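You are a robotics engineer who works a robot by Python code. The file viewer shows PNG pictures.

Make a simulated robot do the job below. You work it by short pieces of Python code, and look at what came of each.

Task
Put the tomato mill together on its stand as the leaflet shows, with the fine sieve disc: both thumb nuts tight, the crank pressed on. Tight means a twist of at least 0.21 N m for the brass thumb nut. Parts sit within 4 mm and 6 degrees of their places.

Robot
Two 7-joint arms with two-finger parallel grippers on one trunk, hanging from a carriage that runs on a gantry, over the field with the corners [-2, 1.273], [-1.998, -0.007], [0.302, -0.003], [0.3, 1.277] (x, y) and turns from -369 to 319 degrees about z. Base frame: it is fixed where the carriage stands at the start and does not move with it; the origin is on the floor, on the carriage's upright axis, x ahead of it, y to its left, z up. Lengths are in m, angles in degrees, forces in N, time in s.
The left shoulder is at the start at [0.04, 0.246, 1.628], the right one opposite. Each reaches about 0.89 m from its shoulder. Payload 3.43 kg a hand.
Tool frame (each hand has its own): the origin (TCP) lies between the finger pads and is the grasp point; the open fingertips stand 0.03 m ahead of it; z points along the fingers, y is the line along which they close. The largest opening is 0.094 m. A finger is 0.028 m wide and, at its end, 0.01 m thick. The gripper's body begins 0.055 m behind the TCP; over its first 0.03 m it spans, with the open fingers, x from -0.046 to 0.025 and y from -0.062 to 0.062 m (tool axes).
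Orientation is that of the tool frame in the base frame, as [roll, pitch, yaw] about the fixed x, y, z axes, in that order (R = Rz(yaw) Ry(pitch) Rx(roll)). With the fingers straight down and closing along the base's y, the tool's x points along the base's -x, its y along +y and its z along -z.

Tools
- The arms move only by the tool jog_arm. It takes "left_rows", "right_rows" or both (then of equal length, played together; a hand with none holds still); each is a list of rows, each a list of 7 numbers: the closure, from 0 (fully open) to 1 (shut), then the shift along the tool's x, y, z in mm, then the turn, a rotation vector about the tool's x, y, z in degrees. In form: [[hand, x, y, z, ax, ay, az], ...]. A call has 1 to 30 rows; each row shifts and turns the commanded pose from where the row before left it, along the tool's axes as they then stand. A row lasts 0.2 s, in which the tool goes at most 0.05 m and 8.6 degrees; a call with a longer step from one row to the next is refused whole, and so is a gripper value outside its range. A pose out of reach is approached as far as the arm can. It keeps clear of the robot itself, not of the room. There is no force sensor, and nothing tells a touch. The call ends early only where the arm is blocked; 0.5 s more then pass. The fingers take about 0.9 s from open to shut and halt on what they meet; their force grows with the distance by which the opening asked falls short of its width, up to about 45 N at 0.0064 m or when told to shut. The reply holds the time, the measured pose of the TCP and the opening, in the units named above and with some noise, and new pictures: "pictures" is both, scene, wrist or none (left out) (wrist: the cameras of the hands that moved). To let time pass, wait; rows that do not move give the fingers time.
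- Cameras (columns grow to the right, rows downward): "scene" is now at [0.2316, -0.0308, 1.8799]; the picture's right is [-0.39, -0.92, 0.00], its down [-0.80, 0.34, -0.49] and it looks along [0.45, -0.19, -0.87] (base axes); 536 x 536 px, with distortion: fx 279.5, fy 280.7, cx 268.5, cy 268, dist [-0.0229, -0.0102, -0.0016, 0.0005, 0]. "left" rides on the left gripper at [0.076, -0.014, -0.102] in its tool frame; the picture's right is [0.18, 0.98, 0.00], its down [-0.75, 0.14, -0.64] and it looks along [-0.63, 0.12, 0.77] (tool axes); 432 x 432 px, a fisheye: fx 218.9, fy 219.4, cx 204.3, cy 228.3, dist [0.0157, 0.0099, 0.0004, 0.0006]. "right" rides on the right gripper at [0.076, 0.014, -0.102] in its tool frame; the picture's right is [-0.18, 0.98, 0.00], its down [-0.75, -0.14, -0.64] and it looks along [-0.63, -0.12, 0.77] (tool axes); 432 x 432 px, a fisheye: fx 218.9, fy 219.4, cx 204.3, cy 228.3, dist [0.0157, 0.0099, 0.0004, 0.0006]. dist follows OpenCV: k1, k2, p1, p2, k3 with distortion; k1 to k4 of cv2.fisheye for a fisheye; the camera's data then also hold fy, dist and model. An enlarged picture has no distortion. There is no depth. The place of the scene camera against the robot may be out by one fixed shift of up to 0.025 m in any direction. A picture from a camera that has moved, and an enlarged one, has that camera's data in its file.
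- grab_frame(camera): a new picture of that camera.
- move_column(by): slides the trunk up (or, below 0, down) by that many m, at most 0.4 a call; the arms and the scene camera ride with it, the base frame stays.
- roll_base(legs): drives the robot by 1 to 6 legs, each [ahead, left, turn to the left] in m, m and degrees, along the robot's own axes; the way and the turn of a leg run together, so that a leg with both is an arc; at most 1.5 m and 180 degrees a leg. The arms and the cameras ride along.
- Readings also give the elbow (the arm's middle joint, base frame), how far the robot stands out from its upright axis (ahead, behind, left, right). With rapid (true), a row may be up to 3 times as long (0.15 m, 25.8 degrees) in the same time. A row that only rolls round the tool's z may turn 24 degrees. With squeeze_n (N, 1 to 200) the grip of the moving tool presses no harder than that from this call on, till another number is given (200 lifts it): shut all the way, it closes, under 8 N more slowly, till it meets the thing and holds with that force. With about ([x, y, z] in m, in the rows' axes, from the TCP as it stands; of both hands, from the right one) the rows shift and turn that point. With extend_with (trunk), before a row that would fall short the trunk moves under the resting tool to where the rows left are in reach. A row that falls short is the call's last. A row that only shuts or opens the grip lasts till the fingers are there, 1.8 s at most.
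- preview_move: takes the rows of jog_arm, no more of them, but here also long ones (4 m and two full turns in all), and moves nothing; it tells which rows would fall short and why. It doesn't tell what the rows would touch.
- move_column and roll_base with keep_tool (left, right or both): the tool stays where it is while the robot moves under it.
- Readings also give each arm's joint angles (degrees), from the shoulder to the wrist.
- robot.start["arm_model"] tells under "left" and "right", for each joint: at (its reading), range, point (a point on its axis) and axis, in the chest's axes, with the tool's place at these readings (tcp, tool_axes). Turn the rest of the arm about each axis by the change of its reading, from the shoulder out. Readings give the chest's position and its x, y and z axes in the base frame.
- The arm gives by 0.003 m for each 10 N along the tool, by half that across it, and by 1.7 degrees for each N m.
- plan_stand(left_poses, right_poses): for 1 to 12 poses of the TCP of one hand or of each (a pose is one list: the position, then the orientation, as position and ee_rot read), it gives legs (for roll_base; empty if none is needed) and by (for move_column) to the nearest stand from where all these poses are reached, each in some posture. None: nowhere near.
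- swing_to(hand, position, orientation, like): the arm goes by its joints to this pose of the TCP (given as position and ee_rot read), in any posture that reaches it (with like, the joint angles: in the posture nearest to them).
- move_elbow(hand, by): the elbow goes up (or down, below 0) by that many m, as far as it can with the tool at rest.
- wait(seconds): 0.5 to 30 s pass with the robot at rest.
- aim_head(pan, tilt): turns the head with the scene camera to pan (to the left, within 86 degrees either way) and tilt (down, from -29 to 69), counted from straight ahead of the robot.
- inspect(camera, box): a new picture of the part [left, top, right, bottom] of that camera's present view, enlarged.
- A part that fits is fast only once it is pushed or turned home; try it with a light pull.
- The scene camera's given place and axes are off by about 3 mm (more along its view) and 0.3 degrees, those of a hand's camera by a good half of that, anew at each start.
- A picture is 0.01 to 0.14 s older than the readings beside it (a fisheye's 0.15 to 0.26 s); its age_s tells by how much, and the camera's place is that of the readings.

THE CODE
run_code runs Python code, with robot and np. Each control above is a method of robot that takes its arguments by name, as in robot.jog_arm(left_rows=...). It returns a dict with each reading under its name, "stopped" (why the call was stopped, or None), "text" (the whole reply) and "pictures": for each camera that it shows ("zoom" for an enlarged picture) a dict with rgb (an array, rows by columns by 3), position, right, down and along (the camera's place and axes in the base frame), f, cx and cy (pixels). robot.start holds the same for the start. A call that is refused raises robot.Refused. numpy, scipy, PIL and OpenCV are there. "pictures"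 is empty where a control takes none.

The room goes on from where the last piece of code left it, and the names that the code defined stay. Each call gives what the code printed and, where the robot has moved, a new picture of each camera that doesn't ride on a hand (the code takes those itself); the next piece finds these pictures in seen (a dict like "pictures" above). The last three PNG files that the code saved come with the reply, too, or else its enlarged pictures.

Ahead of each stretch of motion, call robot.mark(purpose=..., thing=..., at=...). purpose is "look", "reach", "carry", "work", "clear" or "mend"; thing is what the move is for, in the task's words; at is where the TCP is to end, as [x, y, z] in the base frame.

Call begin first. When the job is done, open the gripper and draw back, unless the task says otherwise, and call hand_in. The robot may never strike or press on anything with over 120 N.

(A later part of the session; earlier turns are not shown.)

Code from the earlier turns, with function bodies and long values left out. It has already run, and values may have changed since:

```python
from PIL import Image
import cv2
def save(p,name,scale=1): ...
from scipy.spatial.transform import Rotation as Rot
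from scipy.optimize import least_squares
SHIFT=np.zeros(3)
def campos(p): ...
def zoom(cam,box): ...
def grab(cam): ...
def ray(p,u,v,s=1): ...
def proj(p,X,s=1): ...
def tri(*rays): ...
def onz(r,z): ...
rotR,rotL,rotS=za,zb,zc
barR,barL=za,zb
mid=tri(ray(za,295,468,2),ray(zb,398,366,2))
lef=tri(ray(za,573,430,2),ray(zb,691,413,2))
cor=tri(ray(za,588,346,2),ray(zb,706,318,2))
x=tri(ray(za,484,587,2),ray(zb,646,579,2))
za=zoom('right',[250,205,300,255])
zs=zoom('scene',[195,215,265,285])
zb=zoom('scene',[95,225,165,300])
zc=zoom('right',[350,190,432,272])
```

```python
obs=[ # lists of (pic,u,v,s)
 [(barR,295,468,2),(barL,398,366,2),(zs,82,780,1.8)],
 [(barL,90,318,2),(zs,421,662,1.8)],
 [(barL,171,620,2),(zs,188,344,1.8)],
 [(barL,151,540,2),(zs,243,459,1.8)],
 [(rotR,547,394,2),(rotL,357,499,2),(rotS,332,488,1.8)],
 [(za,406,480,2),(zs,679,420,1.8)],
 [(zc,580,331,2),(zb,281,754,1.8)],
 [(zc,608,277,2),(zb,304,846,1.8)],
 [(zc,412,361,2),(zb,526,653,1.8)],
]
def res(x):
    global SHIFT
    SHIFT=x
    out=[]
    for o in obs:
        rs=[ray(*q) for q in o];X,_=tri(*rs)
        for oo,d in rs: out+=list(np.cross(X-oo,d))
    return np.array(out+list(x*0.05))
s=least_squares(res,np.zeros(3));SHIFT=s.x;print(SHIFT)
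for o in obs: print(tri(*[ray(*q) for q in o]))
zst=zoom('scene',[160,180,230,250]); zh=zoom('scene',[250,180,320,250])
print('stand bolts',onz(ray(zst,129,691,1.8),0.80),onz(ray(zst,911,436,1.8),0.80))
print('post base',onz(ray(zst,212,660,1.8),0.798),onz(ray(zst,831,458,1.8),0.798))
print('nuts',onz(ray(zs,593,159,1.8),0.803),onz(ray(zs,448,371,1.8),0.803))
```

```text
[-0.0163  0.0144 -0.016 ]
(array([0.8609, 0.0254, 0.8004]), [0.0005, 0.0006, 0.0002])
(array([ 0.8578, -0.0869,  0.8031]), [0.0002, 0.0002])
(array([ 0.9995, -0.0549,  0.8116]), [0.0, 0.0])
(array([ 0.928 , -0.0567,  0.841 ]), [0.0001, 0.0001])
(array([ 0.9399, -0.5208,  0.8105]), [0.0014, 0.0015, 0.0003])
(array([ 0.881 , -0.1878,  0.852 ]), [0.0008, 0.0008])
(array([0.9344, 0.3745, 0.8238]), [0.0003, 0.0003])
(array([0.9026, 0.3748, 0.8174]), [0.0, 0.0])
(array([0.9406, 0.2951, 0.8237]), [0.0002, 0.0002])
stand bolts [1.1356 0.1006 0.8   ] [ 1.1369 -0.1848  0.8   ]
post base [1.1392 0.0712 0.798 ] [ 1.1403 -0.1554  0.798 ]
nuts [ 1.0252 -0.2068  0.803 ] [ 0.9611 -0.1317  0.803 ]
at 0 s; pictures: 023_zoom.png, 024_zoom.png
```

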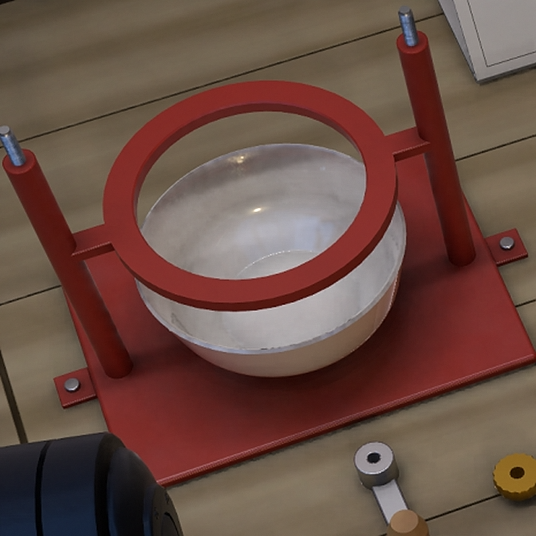

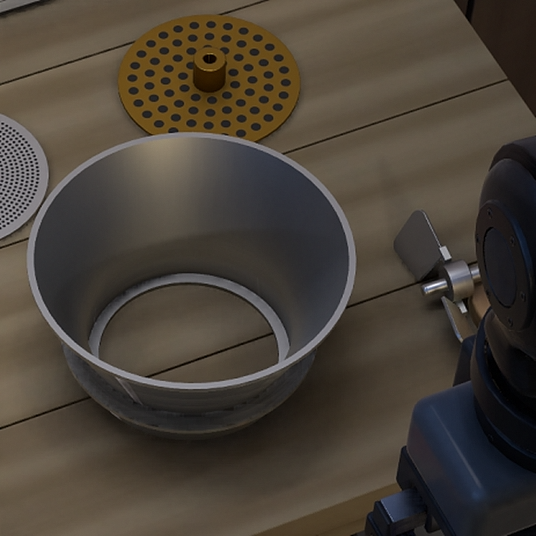

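```python
from scipy.ndimage import map_coordinates, gaussian_filter
from PIL import ImageDraw
def circ(c,r,n=72,N=(0,0,1),a0=0,a1=360):
    N=np.array(N,float);N/=np.linalg.norm(N)
    e1=np.array([1.,0,0]) if abs(N[0])<.9 else np.array([0,1.,0]); e1=e1-N*(e1@N);e1/=np.linalg.norm(e1);e2=np.cross(N,e1)
    t=np.radians(np.linspace(a0,a1,n,endpoint=(a1-a0)<360))
    return np.array(c)+r*(np.outer(np.cos(t),e1)+np.outer(np.sin(t),e2))
def fitc_z(p,pts,z,s=1):
    P=np.array([onz(ray(p,u,v,s),z) for u,v in pts])[:,:2]
    A=np.c_[2*P,np.ones(len(P))];b=(P**2).sum(1);x=np.linalg.lstsq(A,b,rcond=None)[0]
    r=np.sqrt(x[2]+x[0]**2+x[1]**2)
    return np.array([x[0],x[1],z]),r,np.std(np.linalg.norm(P-x[:2],axis=1))
def z_on_axis(r,xy):
    o,d=r;t=((np.array(xy[:2])-o[:2])@d[:2])/(d[:2]@d[:2]);return o+t*d
def overlay(p,curves,name,s=1.8,pts=()):
    im=Image.fromarray(p['rgb']);im=im.resize((int(round(im.width*s)),int(round(im.height*s))),Image.LANCZOS);d=ImageDraw.Draw(im)
    cols=['lime','cyan','yellow','magenta','orange','white']
    for i,c in enumerate(curves):
        for u,v in proj(p,c,s): d.ellipse([u-1,v-1,u+1,v+1],fill=cols[i%6])
    for X in pts:
        u,v=proj(p,X,s)[0];d.line([u-6,v,u+6,v],fill='lime');d.line([u,v-6,u,v+6],fill='lime')
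    im.save(name)
ZT=0.792
lipin=[(178,625),(200,570),(260,522),(340,507),(420,523),(480,572),(503,630)]
c,r,e=fitc_z(zh,lipin,ZT,1.8);print('hopper lip inner',c,r,e)
rim=[(49,465),(100,335),(200,264),(340,237),(480,268),(590,345),(640,470),(590,600),(480,675),(340,700),(200,675),(90,585)]
for z in (0.87,0.88,0.89,0.9): print(fitc_z(zh,rim,z,1.8))
ringo=[(186,380),(230,250),(330,172),(470,144),(600,175),(690,250),(690,380),(580,495),(420,545),(280,513)]
ringi=[(238,370),(280,262),(370,200),(470,184),(590,212),(659,320),(620,420),(520,488),(430,504),(320,480)]
for z in (0.88,0.89,0.9,0.91,.92): print(fitc_z(zst,ringo,z,1.8),fitc_z(zst,ringi,z,1.8))
print('stud tops',z_on_axis(ray(zst,9,234,1.8),(1.1392,0.0712)),z_on_axis(ray(zst,727,17,1.8),(1.1403,-.1554)))
print('post tops',z_on_axis(ray(zst,35,291,1.8),(1.1392,0.0712)),z_on_axis(ray(zst,741,76,1.8),(1.1403,-.1554)))
zd=zoom('scene',[222,182,266,226]);save(zd,'a.png',1.8)
ze=zoom('scene',[245,195,305,255]);save(ze,'b.png',1.8)
zf=zoom('right',[170,220,250,280]);save(zf,'c.png',2)
```

```text
hopper lip inner [ 0.9662 -0.3712  0.792 ] 0.056705679871425996 0.00021077521058370503
(array([ 0.977 , -0.3753,  0.87  ]), np.float64(0.09857229009961588), np.float64(0.0006877442643281706))
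(array([ 0.9693, -0.3716,  0.88  ]), np.float64(0.09758054659342741), np.float64(0.0006808248155928605))
(array([ 0.9616, -0.368 ,  0.89  ]), np.float64(0.09658880308724391), np.float64(0.0006739053668575339))
(array([ 0.954 , -0.3644,  0.9   ]), np.float64(0.09559705958104844), np.float64(0.0006669859181222362))
(array([ 1.1714, -0.0409,  0.88  ]), np.float64(0.0879946023929719), np.float64(0.0012226215317475064)) (array([ 1.1696, -0.0424,  0.88  ]), np.float64(0.0712165602749233), np.float64(0.0007127304938384898))
(array([ 1.1617, -0.0407,  0.89  ]), np.float64(0.08710028402163161), np.float64(0.0012101956230293628)) (array([ 1.1599, -0.0421,  0.89  ]), np.float64(0.0704927627184342), np.float64(0.0007054867770978325))
(array([ 1.152 , -0.0404,  0.9   ]), np.float64(0.08620596565030368), np.float64(0.00119776971431123)) (array([ 1.1502, -0.0418,  0.9   ]), np.float64(0.06976896516194059), np.float64(0.0006982430603570938))
(array([ 1.1423, -0.0402,  0.91  ]), np.float64(0.08531164727898058), np.float64(0.0011853438055930258)) (array([ 1.1405, -0.0416,  0.91  ]), np.float64(0.0690451676054375), np.float64(0.0006909993436163885))
(array([ 1.1325, -0.0399,  0.92  ]), np.float64(0.08441732890764038), np.float64(0.001172917896874828)) (array([ 1.1308, -0.0413,  0.92  ]), np.float64(0.06832137004894956), np.float64(0.00068375562687575))
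stud tops [1.1392 0.0711 1.0065] [ 1.1404 -0.1545  1.0067]
post tops [1.1392 0.0714 0.9821] [ 1.1404 -0.1546  0.9821]
at 0 s; pictures: a.png, b.png, c.png
```

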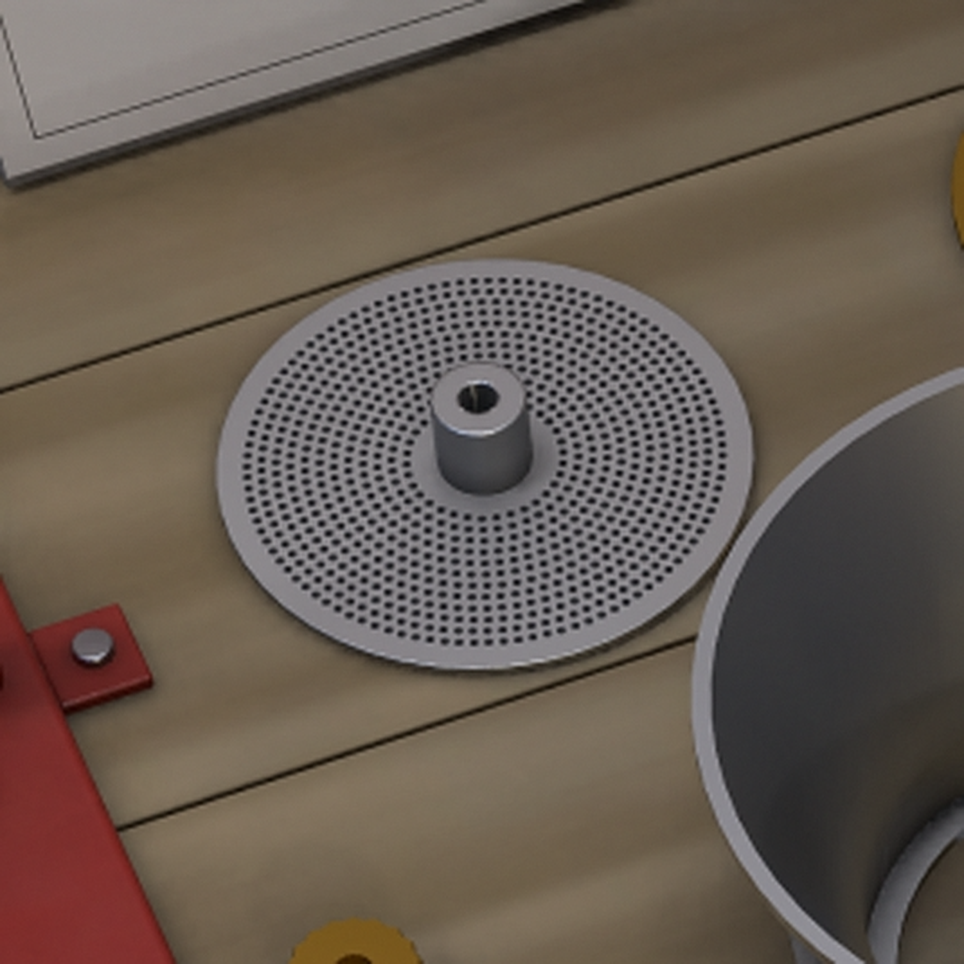

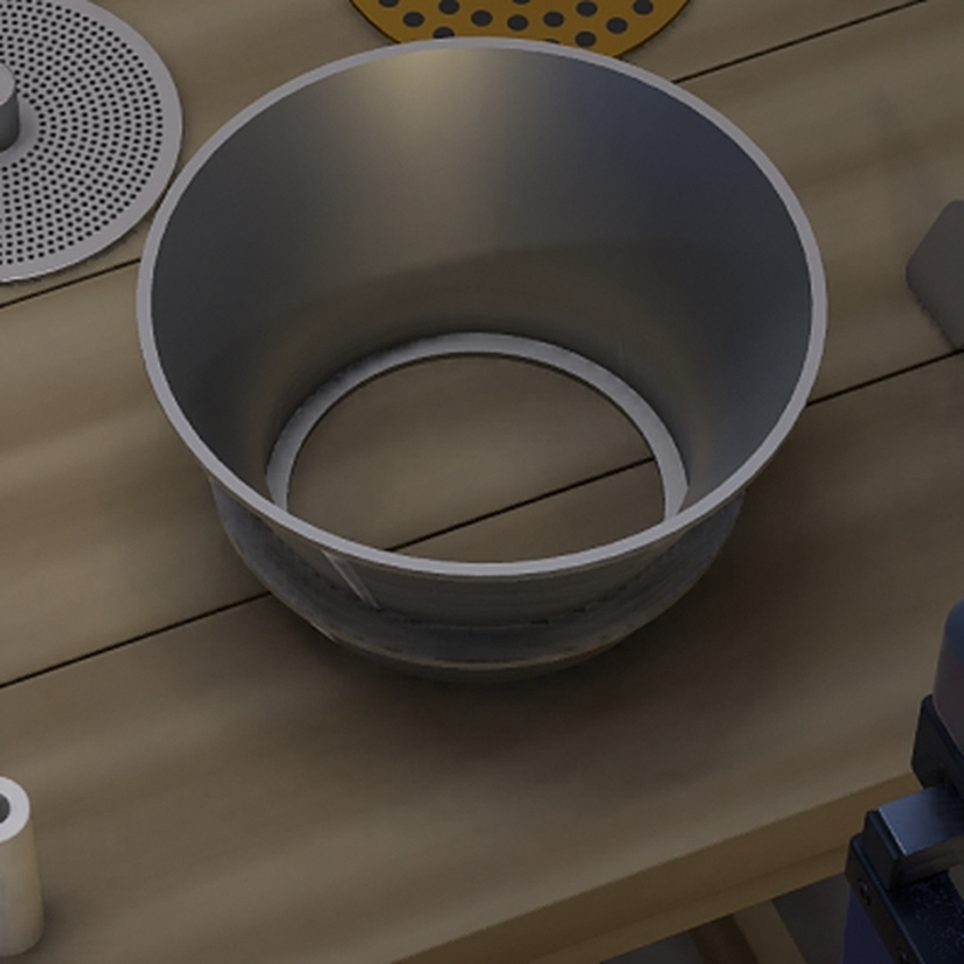

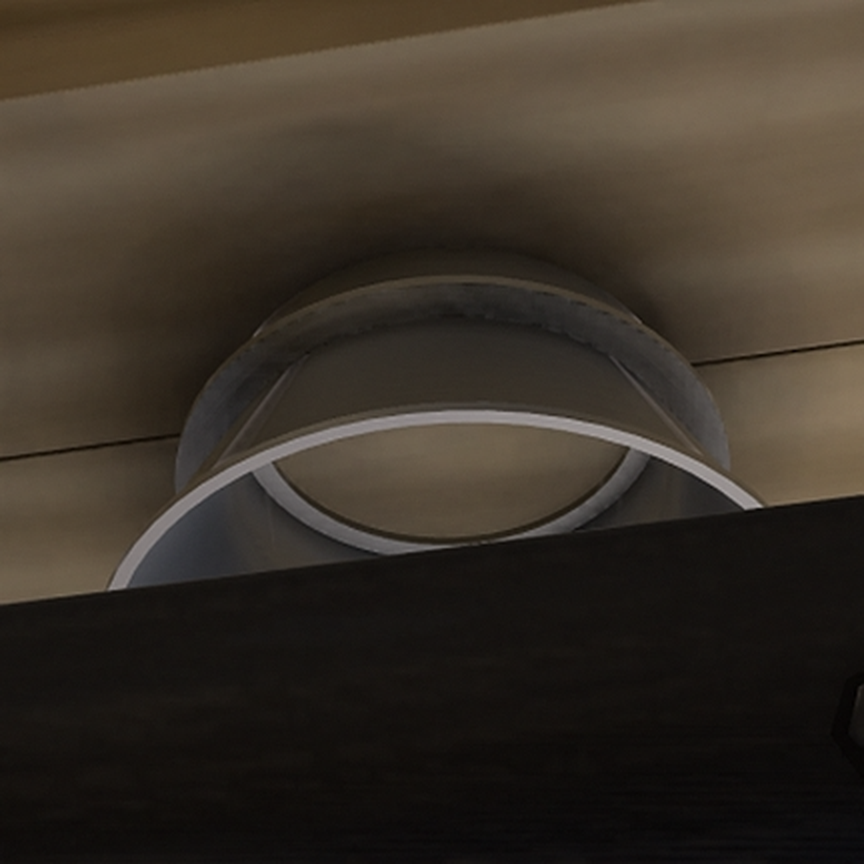

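```python
AM=robot.start['arm_model']
def fk(q,side='right',full=False):
    m=AM[side];T=np.eye(4);pts=[]
    for i in range(7):
        a=np.array(m['axis'][i]);a=a/np.linalg.norm(a);p=np.array(m['point'][i])
        pts.append(T[:3,:3]@p+T[:3,3])
        R=Rot.from_rotvec(a*np.radians(q[i]-m['at'][i])).as_matrix()
        Ti=np.eye(4);Ti[:3,:3]=R;Ti[:3,3]=p-R@p;T=T@Ti
    P=T[:3,:3]@np.array(m['tcp'])+T[:3,3];Rm=T[:3,:3]@np.array(m['tool_axes']).T
    return (P,Rm,np.array(pts)) if full else (P,Rm)
def Rz(a): return Rot.from_euler('z',a,degrees=True).as_matrix()
def Ry(a): return Rot.from_euler('y',a,degrees=True).as_matrix()
def Rx(a): return Rot.from_euler('x',a,degrees=True).as_matrix()
RD=np.diag([-1.,1,-1])
def down(yaw): return Rz(yaw)@RD     # yaw 0: camera toward -x, closing along y
RNG=np.array(AM['right']['range'])
def ik(P,R,base,q0=None,side='right',w=2e-5):
    # base=(x,y,heading,chest z)
    B=Rz(base[2]);Pc=B.T@(np.array(P)-np.array([base[0],base[1],base[3]]));Rc=B.T@R
    q0=np.array(AM[side]['at'] if q0 is None else q0,float)
    def f(q):
        p,r=fk(q,side);return np.r_[p-Pc,0.2*Rot.from_matrix(r@Rc.T).as_rotvec(),w*(q-q0)]
    s=least_squares(f,np.clip(q0,RNG[:,0]+2.1,RNG[:,1]-2.1),bounds=(RNG[:,0]+2,RNG[:,1]-2),x_scale=30)
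    return s.x,np.linalg.norm(s.fun[:6])
P,Rm,pts=fk(AM['right']['at'],full=True);print(pts, np.linalg.norm(pts[3]-pts[1]),np.linalg.norm(pts[5]-pts[3]),np.linalg.norm(pts[4]-pts[3]))
dis=[(217,470),(270,348),(370,282),(485,260),(620,287),(720,362),(753,455),(715,560),(620,636),(480,668),(340,638),(250,567)]
cD,rD,e=fitc_z(zd,dis,0.795,1.8);print('disc',cD,rD,e, z_on_axis(ray(zd,478,397,1.8),cD))
print(fitc_z(zd,[(431,400),(478,362),(526,397),(478,434)],0.82,1.8),fitc_z(zd,[(459,398),(478,381),(497,397),(478,413)],0.82,1.8))
T={'hop':(0.88,-0.37,0.885),'hopP':(1.05,-0.04,0.98),'disc':(cD[0],cD[1],0.825),'discP':(1.14,-.042,0.92),'rotor':(0.94,-.63,0.82),'sleeve':(.88,-.188,.85),'bar':(.86,.025,.82),'top':(1.14,-.042,1.08),'nutL':(1.14,.071,1.04),'nutR':(1.14,-.155,1.04),'crank':(1.0,-.055,.82)}
for h in (30,40,50,60,70):
  for cz in (1.2,1.27,1.34):
    sh=np.array([.295,0.0,cz])+Rz(h)@np.array([.04,-.2462,0])
    print(h,cz,{k:round(float(np.linalg.norm(np.array(v)+[0,0,.19]-sh)),3) for k,v in T.items()})
```

```text
[[ 0.04   -0.1732  0.    ]
 [ 0.04   -0.2462  0.    ]
 [ 0.0793 -0.2512 -0.0936]
 [ 0.1996 -0.2675 -0.2997]
 [ 0.4798 -0.3123 -0.2767]
 [ 0.5563 -0.3193 -0.2618]
 [ 0.5563 -0.3193 -0.3168]] 0.3402145499534081 0.36242866884395336 0.28468944483419123
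disc [ 1.1576 -0.287   0.795 ] 0.06159921767623071 0.00036584676311044454 [ 1.1576 -0.287   0.8156]
(array([ 1.1533, -0.2859,  0.82  ]), np.float64(0.010776839344152616), np.float64(3.44992827202391e-05)) (array([ 1.1536, -0.2859,  0.82  ]), np.float64(0.0045598726776496295), np.float64(0.00025291299285803666))
30 1.2 {'hop': 0.479, 'hopP': 0.617, 'disc': 0.735, 'discP': 0.709, 'rotor': 0.681, 'sleeve': 0.456, 'bar': 0.5, 'top': 0.707, 'nutL': 0.737, 'nutR': 0.689, 'crank': 0.596}
30 1.27 {'hop': 0.502, 'hopP': 0.625, 'disc': 0.755, 'discP': 0.722, 'rotor': 0.704, 'sleeve': 0.485, 'bar': 0.53, 'top': 0.704, 'nutL': 0.737, 'nutR': 0.689, 'crank': 0.621}
30 1.34 {'hop': 0.533, 'hopP': 0.64, 'disc': 0.782, 'discP': 0.74, 'rotor': 0.733, 'sleeve': 0.522, 'bar': 0.568, 'top': 0.707, 'nutL': 0.744, 'nutR': 0.697, 'crank': 0.654}
40 1.2 {'hop': 0.464, 'hopP': 0.58, 'disc': 0.71, 'discP': 0.673, 'rotor': 0.68, 'sleeve': 0.428, 'bar': 0.461, 'top': 0.671, 'nutL': 0.697, 'nutR': 0.657, 'crank': 0.56}
40 1.27 {'hop': 0.488, 'hopP': 0.588, 'disc': 0.731, 'discP': 0.686, 'rotor': 0.703, 'sleeve': 0.459, 'bar': 0.494, 'top': 0.667, 'nutL': 0.698, 'nutR': 0.657, 'crank': 0.588}
40 1.34 {'hop': 0.52, 'hopP': 0.604, 'disc': 0.758, 'discP': 0.706, 'rotor': 0.732, 'sleeve': 0.498, 'bar': 0.534, 'top': 0.671, 'nutL': 0.705, 'nutR': 0.665, 'crank': 0.622}
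50 1.2 {'hop': 0.46, 'hopP': 0.549, 'disc': 0.693, 'discP': 0.643, 'rotor': 0.688, 'sleeve': 0.408, 'bar': 0.427, 'top': 0.64, 'nutL': 0.662, 'nutR': 0.632, 'crank': 0.531}
50 1.27 {'hop': 0.484, 'hopP': 0.557, 'disc': 0.715, 'discP': 0.656, 'rotor': 0.711, 'sleeve': 0.44, 'bar': 0.462, 'top': 0.636, 'nutL': 0.662, 'nutR': 0.633, 'crank': 0.56}
50 1.34 {'hop': 0.516, 'hopP': 0.574, 'disc': 0.743, 'discP': 0.677, 'rotor': 0.739, 'sleeve': 0.481, 'bar': 0.505, 'top': 0.64, 'nutL': 0.67, 'nutR': 0.641, 'crank': 0.596}
60 1.2 {'hop': 0.468, 'hopP': 0.525, 'disc': 0.685, 'discP': 0.62, 'rotor': 0.706, 'sleeve': 0.399, 'bar': 0.399, 'top': 0.618, 'nutL': 0.633, 'nutR': 0.616, 'crank': 0.51}
60 1.27 {'hop': 0.491, 'hopP': 0.533, 'disc': 0.708, 'discP': 0.634, 'rotor': 0.728, 'sleeve': 0.432, 'bar': 0.437, 'top': 0.614, 'nutL': 0.633, 'nutR': 0.617, 'crank': 0.54}
60 1.34 {'hop': 0.523, 'hopP': 0.551, 'disc': 0.736, 'discP': 0.655, 'rotor': 0.756, 'sleeve': 0.473, 'bar': 0.482, 'top': 0.618, 'nutL': 0.642, 'nutR': 0.625, 'crank': 0.577}
70 1.2 {'hop': 0.486, 'hopP': 0.511, 'disc': 0.688, 'discP': 0.607, 'rotor': 0.732, 'sleeve': 0.401, 'bar': 0.379, 'top': 0.604, 'nutL': 0.612, 'nutR': 0.61, 'crank': 0.498}
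70 1.27 {'hop': 0.508, 'hopP': 0.52, 'disc': 0.71, 'discP': 0.621, 'rotor': 0.754, 'sleeve': 0.434, 'bar': 0.418, 'top': 0.6, 'nutL': 0.613, 'nutR': 0.611, 'crank': 0.528}
70 1.34 {'hop': 0.539, 'hopP': 0.538, 'disc': 0.738, 'discP': 0.643, 'rotor': 0.781, 'sleeve': 0.475, 'bar': 0.465, 'top': 0.604, 'nutL': 0.621, 'nutR': 0.62, 'crank': 0.566}
at 0 s; pictures: none, as the robot has not moved
```

```python
def tool(zdir,ydir):
    z=np.array(zdir,float);z/=np.linalg.norm(z);y=np.array(ydir,float);y-=z*(y@z);y/=np.linalg.norm(y);return np.c_[np.cross(y,z),y,z]
q0=[50,30,10,70,0,-95,0]
PS={'hopHi':((0.88,-0.35,1.1),down(0)),'hop':((0.88,-0.37,0.885),down(0)),'hopP':((1.05,-0.04,1.05),down(0)),'disc':((1.1576,-.287,.825),down(0)),'discHi':((1.15,-.2,1.04),down(0)),'discP':((1.14,-.042,0.92),down(0)),'sleeve':((.88,-.188,.85),down(0)),'bar':((.86,.025,.82),down(90)),'barHi':((.9,.0,1.05),down(90)),'top':((1.14,-.042,1.11),down(0)),'nutL':((1.14,.071,1.02),down(0))}
for h,cz in ((55,1.2),(55,1.26),(50,1.15),(60,1.23)):
    print(h,cz)
    for k,(P,R) in PS.items():
        q,e=ik(P,R,(.298,0,h,cz),q0);print('  ',k,np.round(q),round(e,4))
```

```text
55 1.2
   hopHi [   0.   19.   89.  131.    0. -113.  -34.] 0.1477
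   hop [  -0.   11.   91.  113.    0. -113.  -36.] 0.0446
   hopP [  25.   25.   42.  102.    0. -113.    7.] 0.0992
   disc [ 26.  51.  58.  36.  -0. -92. -15.] 0.0
   discHi [  44.   54.   40.   52.   -0. -113.   -8.] 0.0387
   discP [  36.   35.   34.   64.    8. -113.    0.] 0.0
   sleeve [  -1.   -3.   67.  124.    0. -113.  -13.] 0.0336
   bar [  -3.   -2.   33.  121.   -0. -113.  -68.] 0.0188
   barHi [   6.    5.   39.  138.    0. -113.  -74.] 0.1302
   top [  97.   54.   16.    4.  -70. -113.   71.] 0.0278
   nutL [  57.   34.   20.   52.    0. -113.   16.] 0.0242
55 1.26
   hopHi [   0.   14.   89.  129.    0. -113.  -34.] 0.1202
   hop [  -0.   11.   91.  105.    0. -113.  -36.] 0.0147
   hopP [  23.   23.   43.   99.    0. -113.    7.] 0.0734
   disc [ 34.  58.  51.  11.  -0. -75. -15.] 0.0007
   discHi [  34.   48.   48.   59.   -0. -113.   -8.] 0.016
   discP [  34.   33.   36.   59.    8. -105.    0.] 0.0
   sleeve [  -1.   -2.   67.  116.    0. -113.  -13.] 0.0037
   bar [   2.   -7.   42.  112.  -19. -110.  -59.] 0.0
   barHi [   3.    3.   39.  134.    0. -113.  -74.] 0.1011
   top [  50.   41.   29.   59.   -0. -113.    6.] 0.0533
   nutL [  49.   31.   24.   57.    1. -113.   15.] 0.0006
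50 1.15
   hopHi [   4.   23.   80.  132.    0. -113.  -31.] 0.1701
   hop [   1.   11.   83.  119.    0. -113.  -33.] 0.0693
   hopP [  34.   26.   33.   98.    0. -113.    9.] 0.1142
   disc [ 35.  49.  48.  41.  -1. -98. -13.] 0.0
   discHi [  96.   62.   17.    4.  -73. -113.   61.] 0.0039
   discP [  47.   33.   27.   60.    0. -113.    8.] 0.0122
   sleeve [  -1.   -1.   59.  129.    0. -113.   -9.] 0.0581
   bar [  -0.   -0.   26.  124.    0. -113.  -66.] 0.0431
   barHi [  12.    7.   31.  137.    0. -113.  -72.] 0.1519
   top [ 103.   46.    9.    4.  -56. -113.   60.] 0.0213
   nutL [  86.   36.   23.   13.  -65. -113.   76.] 0.0001
60 1.23
   hopHi [  -2.   17.   97.  129.    0. -113.  -37.] 0.1332
   hop [  -2.   12.   99.  108.    0. -113.  -39.] 0.029
   hopP [  19.   25.   50.  104.    0. -113.    5.] 0.0901
   disc [ 18.  54.  69.  31.   0. -87. -18.] 0.0
   discHi [  29.   53.   56.   59.   -0. -113.  -10.] 0.0323
   discP [  29.   36.   43.   65.    8. -111.   -1.] 0.0
   sleeve [  -1.   -3.   76.  121.    0. -113.  -16.] 0.0188
   bar [  -4.   -3.   41.  119.   -0. -113.  -71.] 0.004
   barHi [   2.    2.   46.  139.    0. -113.  -77.] 0.1168
   top [  46.   46.   35.   63.   -0. -113.    4.] 0.0717
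   nutL [  46.   36.   29.   60.    0. -113.   15.] 0.0238
at 0 s; pictures: none, as the robot has not moved
```

```python
def feas(P,R,h,czs=np.arange(1.0,1.63,0.03),xy=(.298,0)):
    ok=[]
    for cz in czs:
        q,e=ik(P,R,(xy[0],xy[1],h,cz),q0)
        if e<4e-4: ok.append(round(cz,2))
    return (float(ok[0]),float(ok[-1])) if ok else None
PS['nutR']=((1.14,-.155,1.0),down(0));PS['nut1']=((1.025,-.207,.823),down(0));PS['rotor']=((.94,-.62,.83),down(90));PS['hopFar']=((.966,-.28,.88),down(90))
for h in (50,62):
    print(h,{k:feas(P,R,h) for k,(P,R) in PS.items()})
```

```text
50 {'hopHi': (1.51, 1.6), 'hop': (1.3, 1.6), 'hopP': (1.42, 1.6), 'disc': (1.03, 1.24), 'discHi': (1.18, 1.51), 'discP': (1.18, 1.39), 'sleeve': (1.27, 1.6), 'bar': (1.24, 1.6), 'barHi': (1.48, 1.6), 'top': (1.39, 1.6), 'nutL': (1.0, 1.45), 'nutR': (1.27, 1.48), 'nut1': (1.21, 1.48), 'rotor': (1.06, 1.27), 'hopFar': (1.27, 1.57)}
62 {'hopHi': (1.51, 1.6), 'hop': (1.3, 1.6), 'hopP': (1.45, 1.6), 'disc': (1.06, 1.24), 'discHi': (1.33, 1.54), 'discP': (1.24, 1.45), 'sleeve': (1.27, 1.6), 'bar': (1.24, 1.6), 'barHi': (1.48, 1.6), 'top': (1.42, 1.6), 'nutL': (1.3, 1.51), 'nutR': (1.3, 1.51), 'nut1': (1.21, 1.48), 'rotor': (1.0, 1.21), 'hopFar': (1.3, 1.57)}
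at 0 s; pictures: none, as the robot has not moved
```

```python
robot.mark(purpose='reach',thing='hopper',at=[0.875,-0.37,0.875])
r=robot.roll_base(legs=[[0.296,0,0]])
print(r['text'])
S1=r['pictures']['scene'];S1['cam']='scene'
R1=grab('right');L1=grab('left')
save(R1,'a.png',2.2);save(L1,'b.png',2.2)
```

```text
t: 2.3
left_position: [0.8633, 0.0592, 1.2025]
left_ee_rot: [-180.0, -0.1, 179.9]
left_opening: 0.094
left_joint angles: [29.6, -9.4, -19.3, 70.3, 8.5, -101.3, 13.1]
left_elbow: [0.5274, 0.1839, 1.3565]
right_position: [0.8513, -0.3188, 1.1765]
right_ee_rot: [-180.0, 0.0, 179.9]
right_opening: 0.0941
right_joint angles: [22.8, 2.8, 8.6, 78.0, -3.8, -101.0, -5.2]
right_elbow: [0.4954, -0.2664, 1.3301]
trunk travel left (down, up): [-0.781, 0.0]
robot x, y, heading: [0.2935, 0.0001, -0.2]
stands out: [0.615, 0.094, 0.312, 0.381]
chest position: [0.2964, 0.0003, 1.6263]
chest axes: [[1.0, -0.0015, 0.0001], [0.0015, 1.0, 0.0], [-0.0001, 0.0, 1.0]]
head pan, tilt: [-23.3, 60.8]
at 2 s; pictures: scene, a.png, b.png
```

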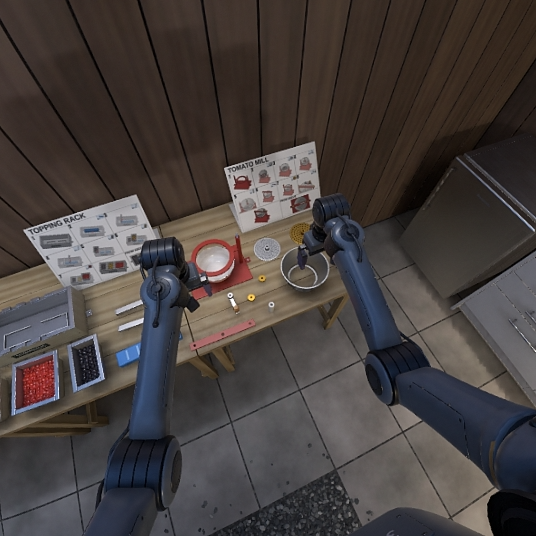

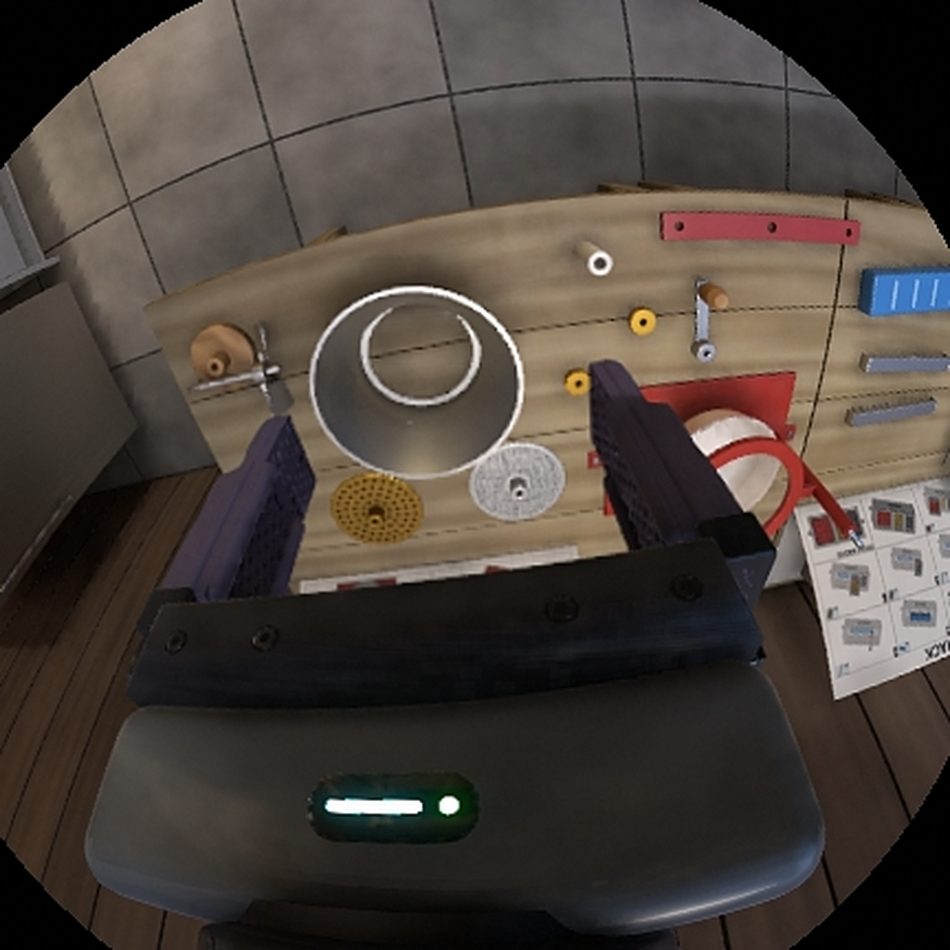

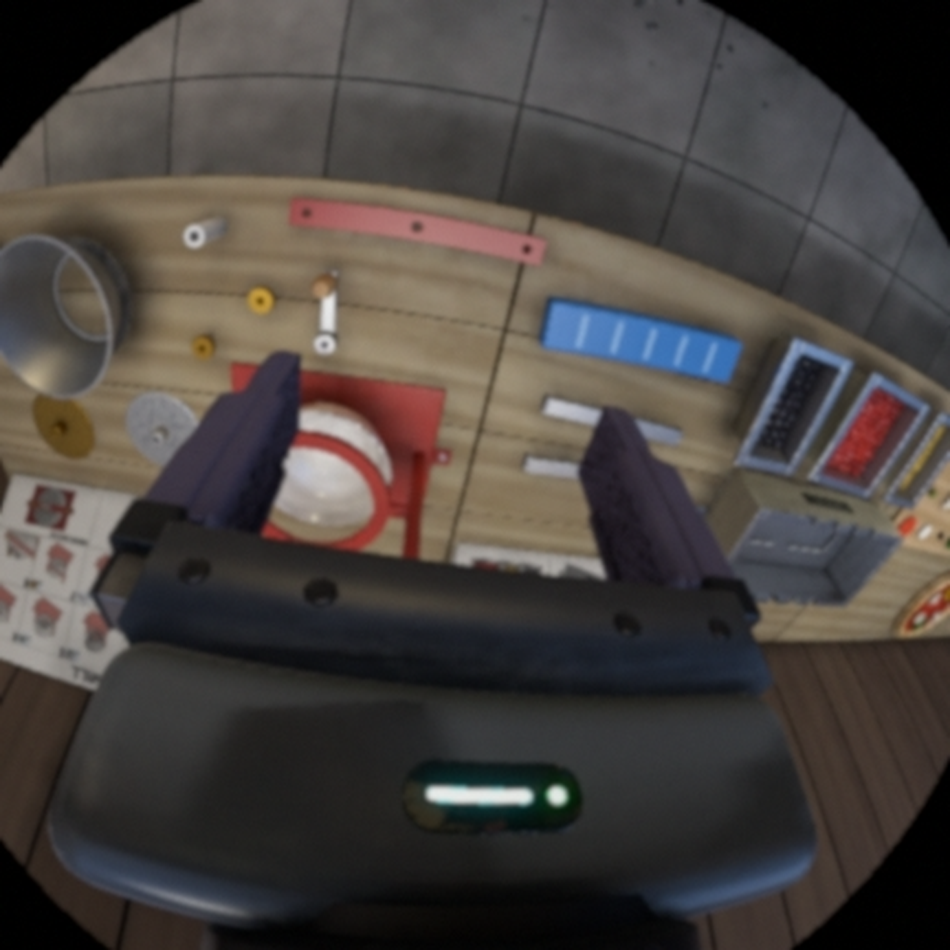

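```python
rot1=zoom('right',[80,135,140,195]);save(rot1,'a.png',2.2)
hop1=zoom('right',[135,120,245,230]);save(hop1,'b.png',2.2)
sm1=zoom('right',[250,90,345,185]);save(sm1,'c.png',2.2)
print({k:v for k,v in R1.items() if k!='rgb'})
print({k:v for k,v in L1.items() if k!='rgb'})
print({k:v for k,v in S1.items() if k!='rgb'})
```

```text
{'position': array([ 0.7754, -0.3035,  1.2786]), 'right': array([ 0.1861,  0.9825, -0.0004]), 'down': array([ 0.7533, -0.1424,  0.642 ]), 'along': array([ 0.6308, -0.1198, -0.7666]), 'f': 218.9, 'cx': 204.3, 'cy': 228.3, 'fy': 219.4, 'dist': array([0.0157, 0.0099, 0.0004, 0.0006]), 'model': 'fisheye', 'age_s': 0.254, 'cam': 'right'}
{'position': array([0.7868, 0.0461, 1.3057]), 'right': array([-0.1839,  0.983 ,  0.0001]), 'down': array([0.7539, 0.141 , 0.6416]), 'along': array([ 0.6307,  0.118 , -0.767 ]), 'f': 218.9, 'cx': 204.3, 'cy': 228.3, 'fy': 219.4, 'dist': array([0.0157, 0.0099, 0.0004, 0.0006]), 'model': 'fisheye', 'age_s': 0.192, 'cam': 'left'}
{'position': array([ 0.5271, -0.0302,  1.8799]), 'right': array([-0.3962, -0.9182,  0.    ]), 'down': array([-0.8012,  0.3458, -0.4884]), 'along': array([ 0.4485, -0.1935, -0.8726]), 'f': 279.5, 'cx': 268.5, 'cy': 268.0, 'fy': 280.7, 'dist': array([-0.0229, -0.0102, -0.0016,  0.0005,  0.    ]), 'model': 'radial', 'age_s': 0.094, 'cam': 'scene'}
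at 2 s; pictures: a.png, b.png, c.png
```

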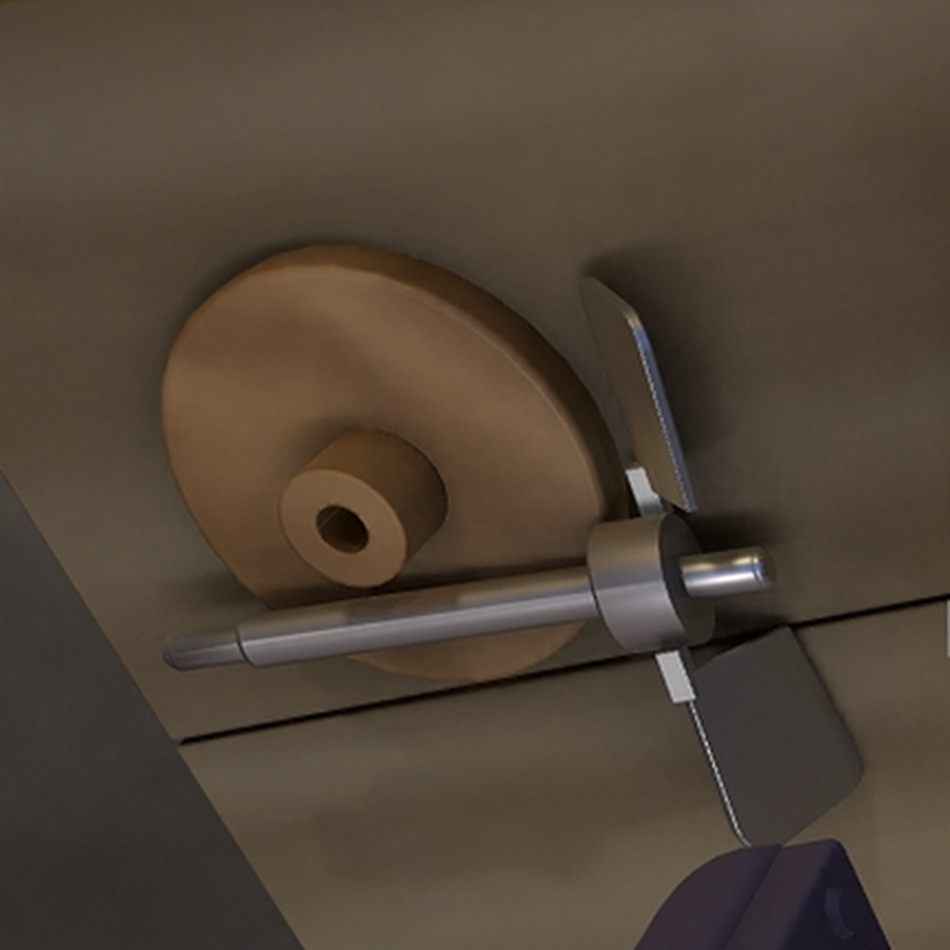

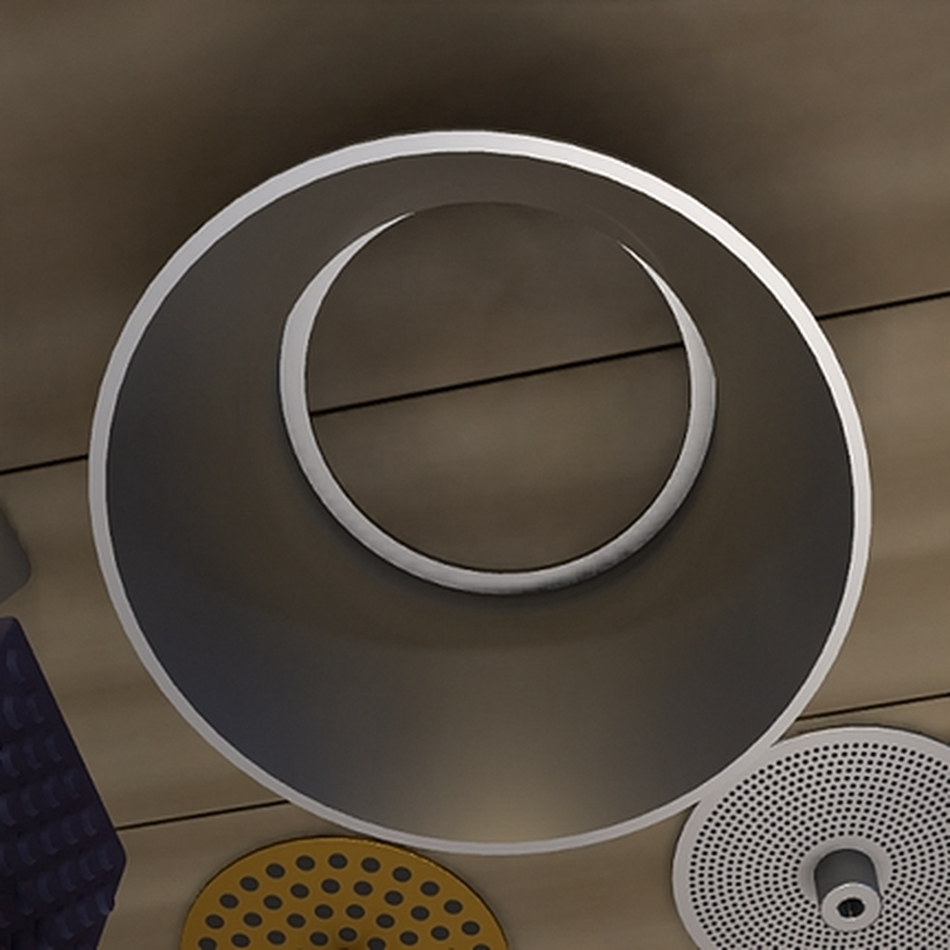

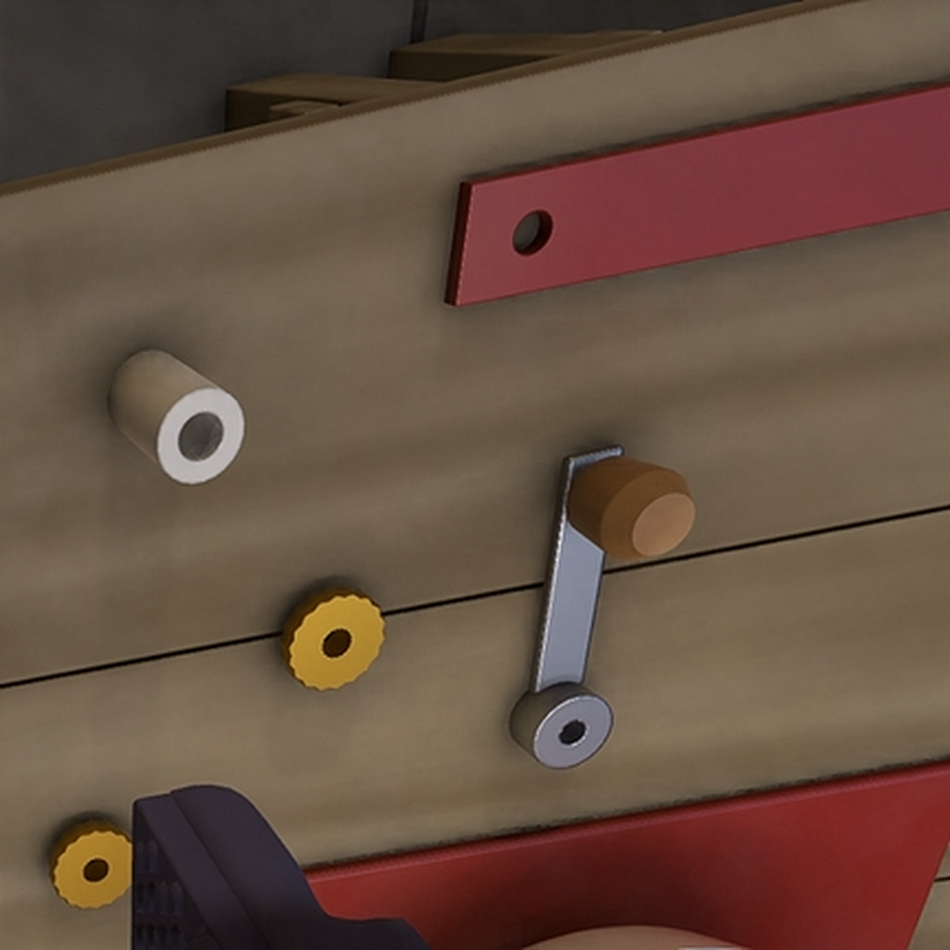

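```python
hopL1=zoom('left',[0,100,85,185]);save(hopL1,'a.png',2.2)
smL1=zoom('left',[75,80,170,175]);save(smL1,'b.png',2.2)
smS1=zoom('scene',[190,265,285,360]);save(smS1,'c.png',1.8)
stS1=zoom('scene',[185,222,260,297])
stR1=zoom('right',[300,175,400,260])
stL1=zoom('left',[115,165,215,260])
hopS1=zoom('scene',[272,235,337,300])
dR1=zoom('right',[205,190,265,250])
```

```text
at 2 s; pictures: a.png, b.png, c.png
```

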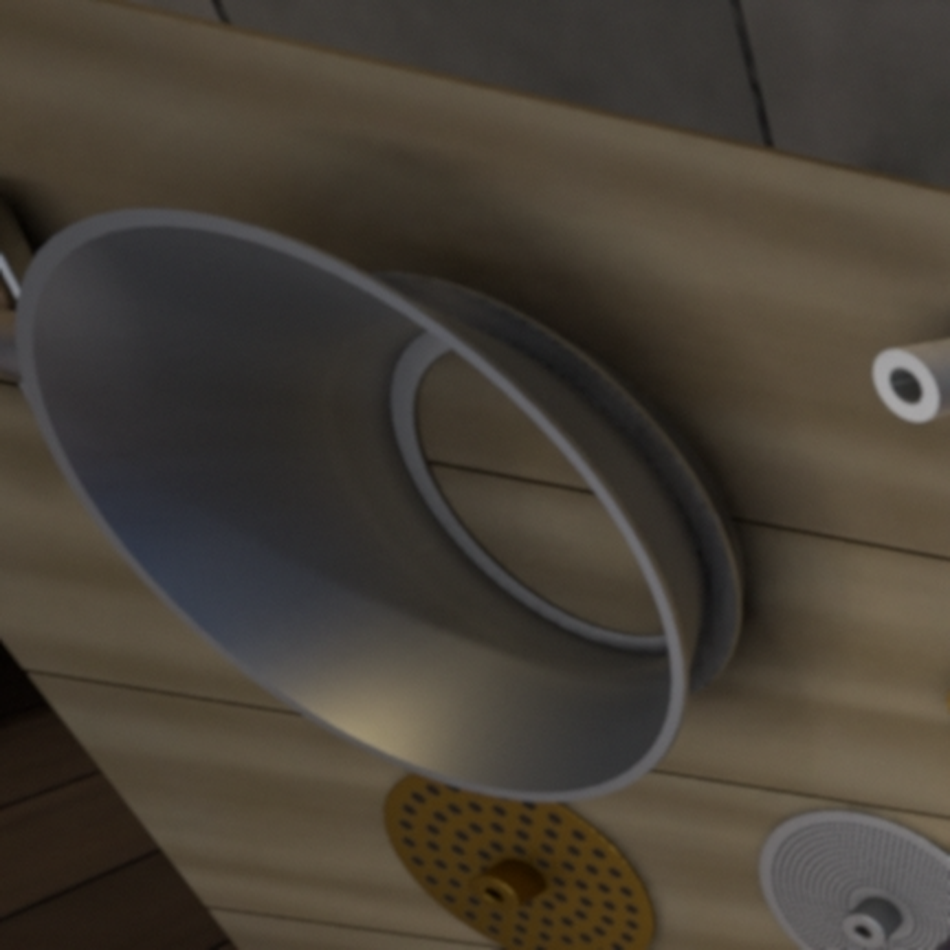

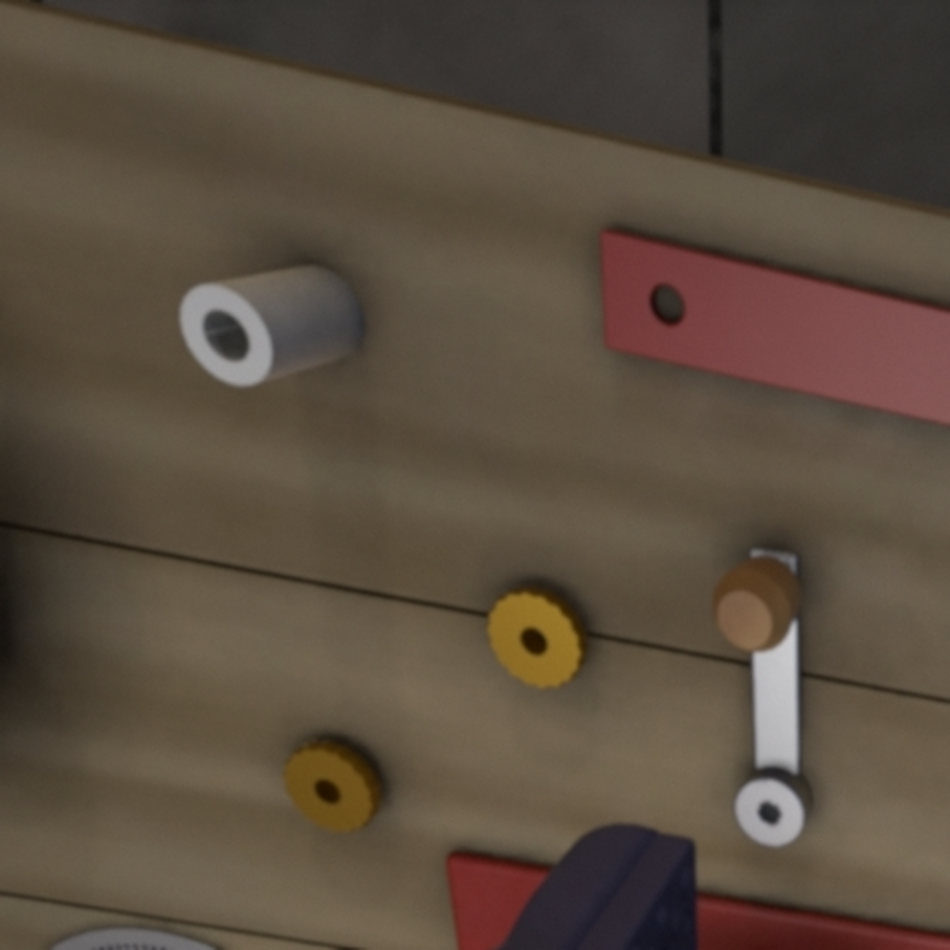

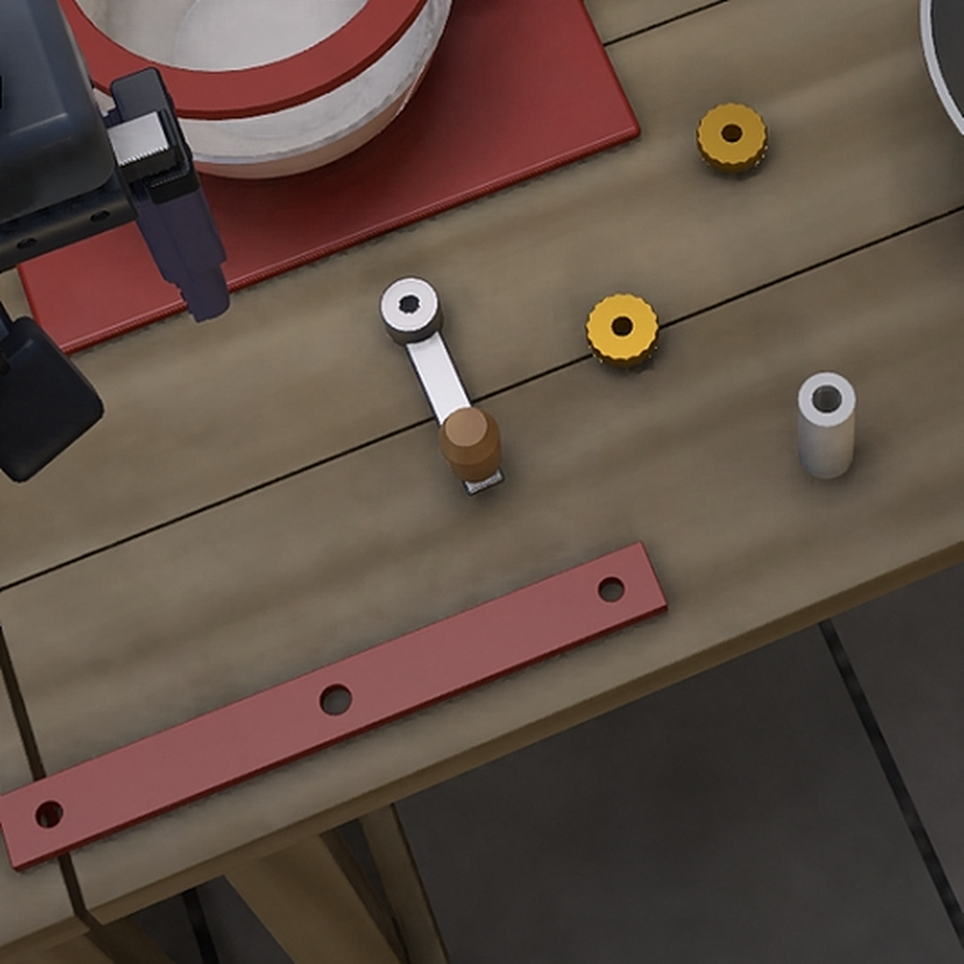

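```python
save(stS1,'a.png',1.8);save(stR1,'b.png',2.2);save(stL1,'c.png',2.2)
```

```text
at 2 s; pictures: a.png, b.png, c.png
```

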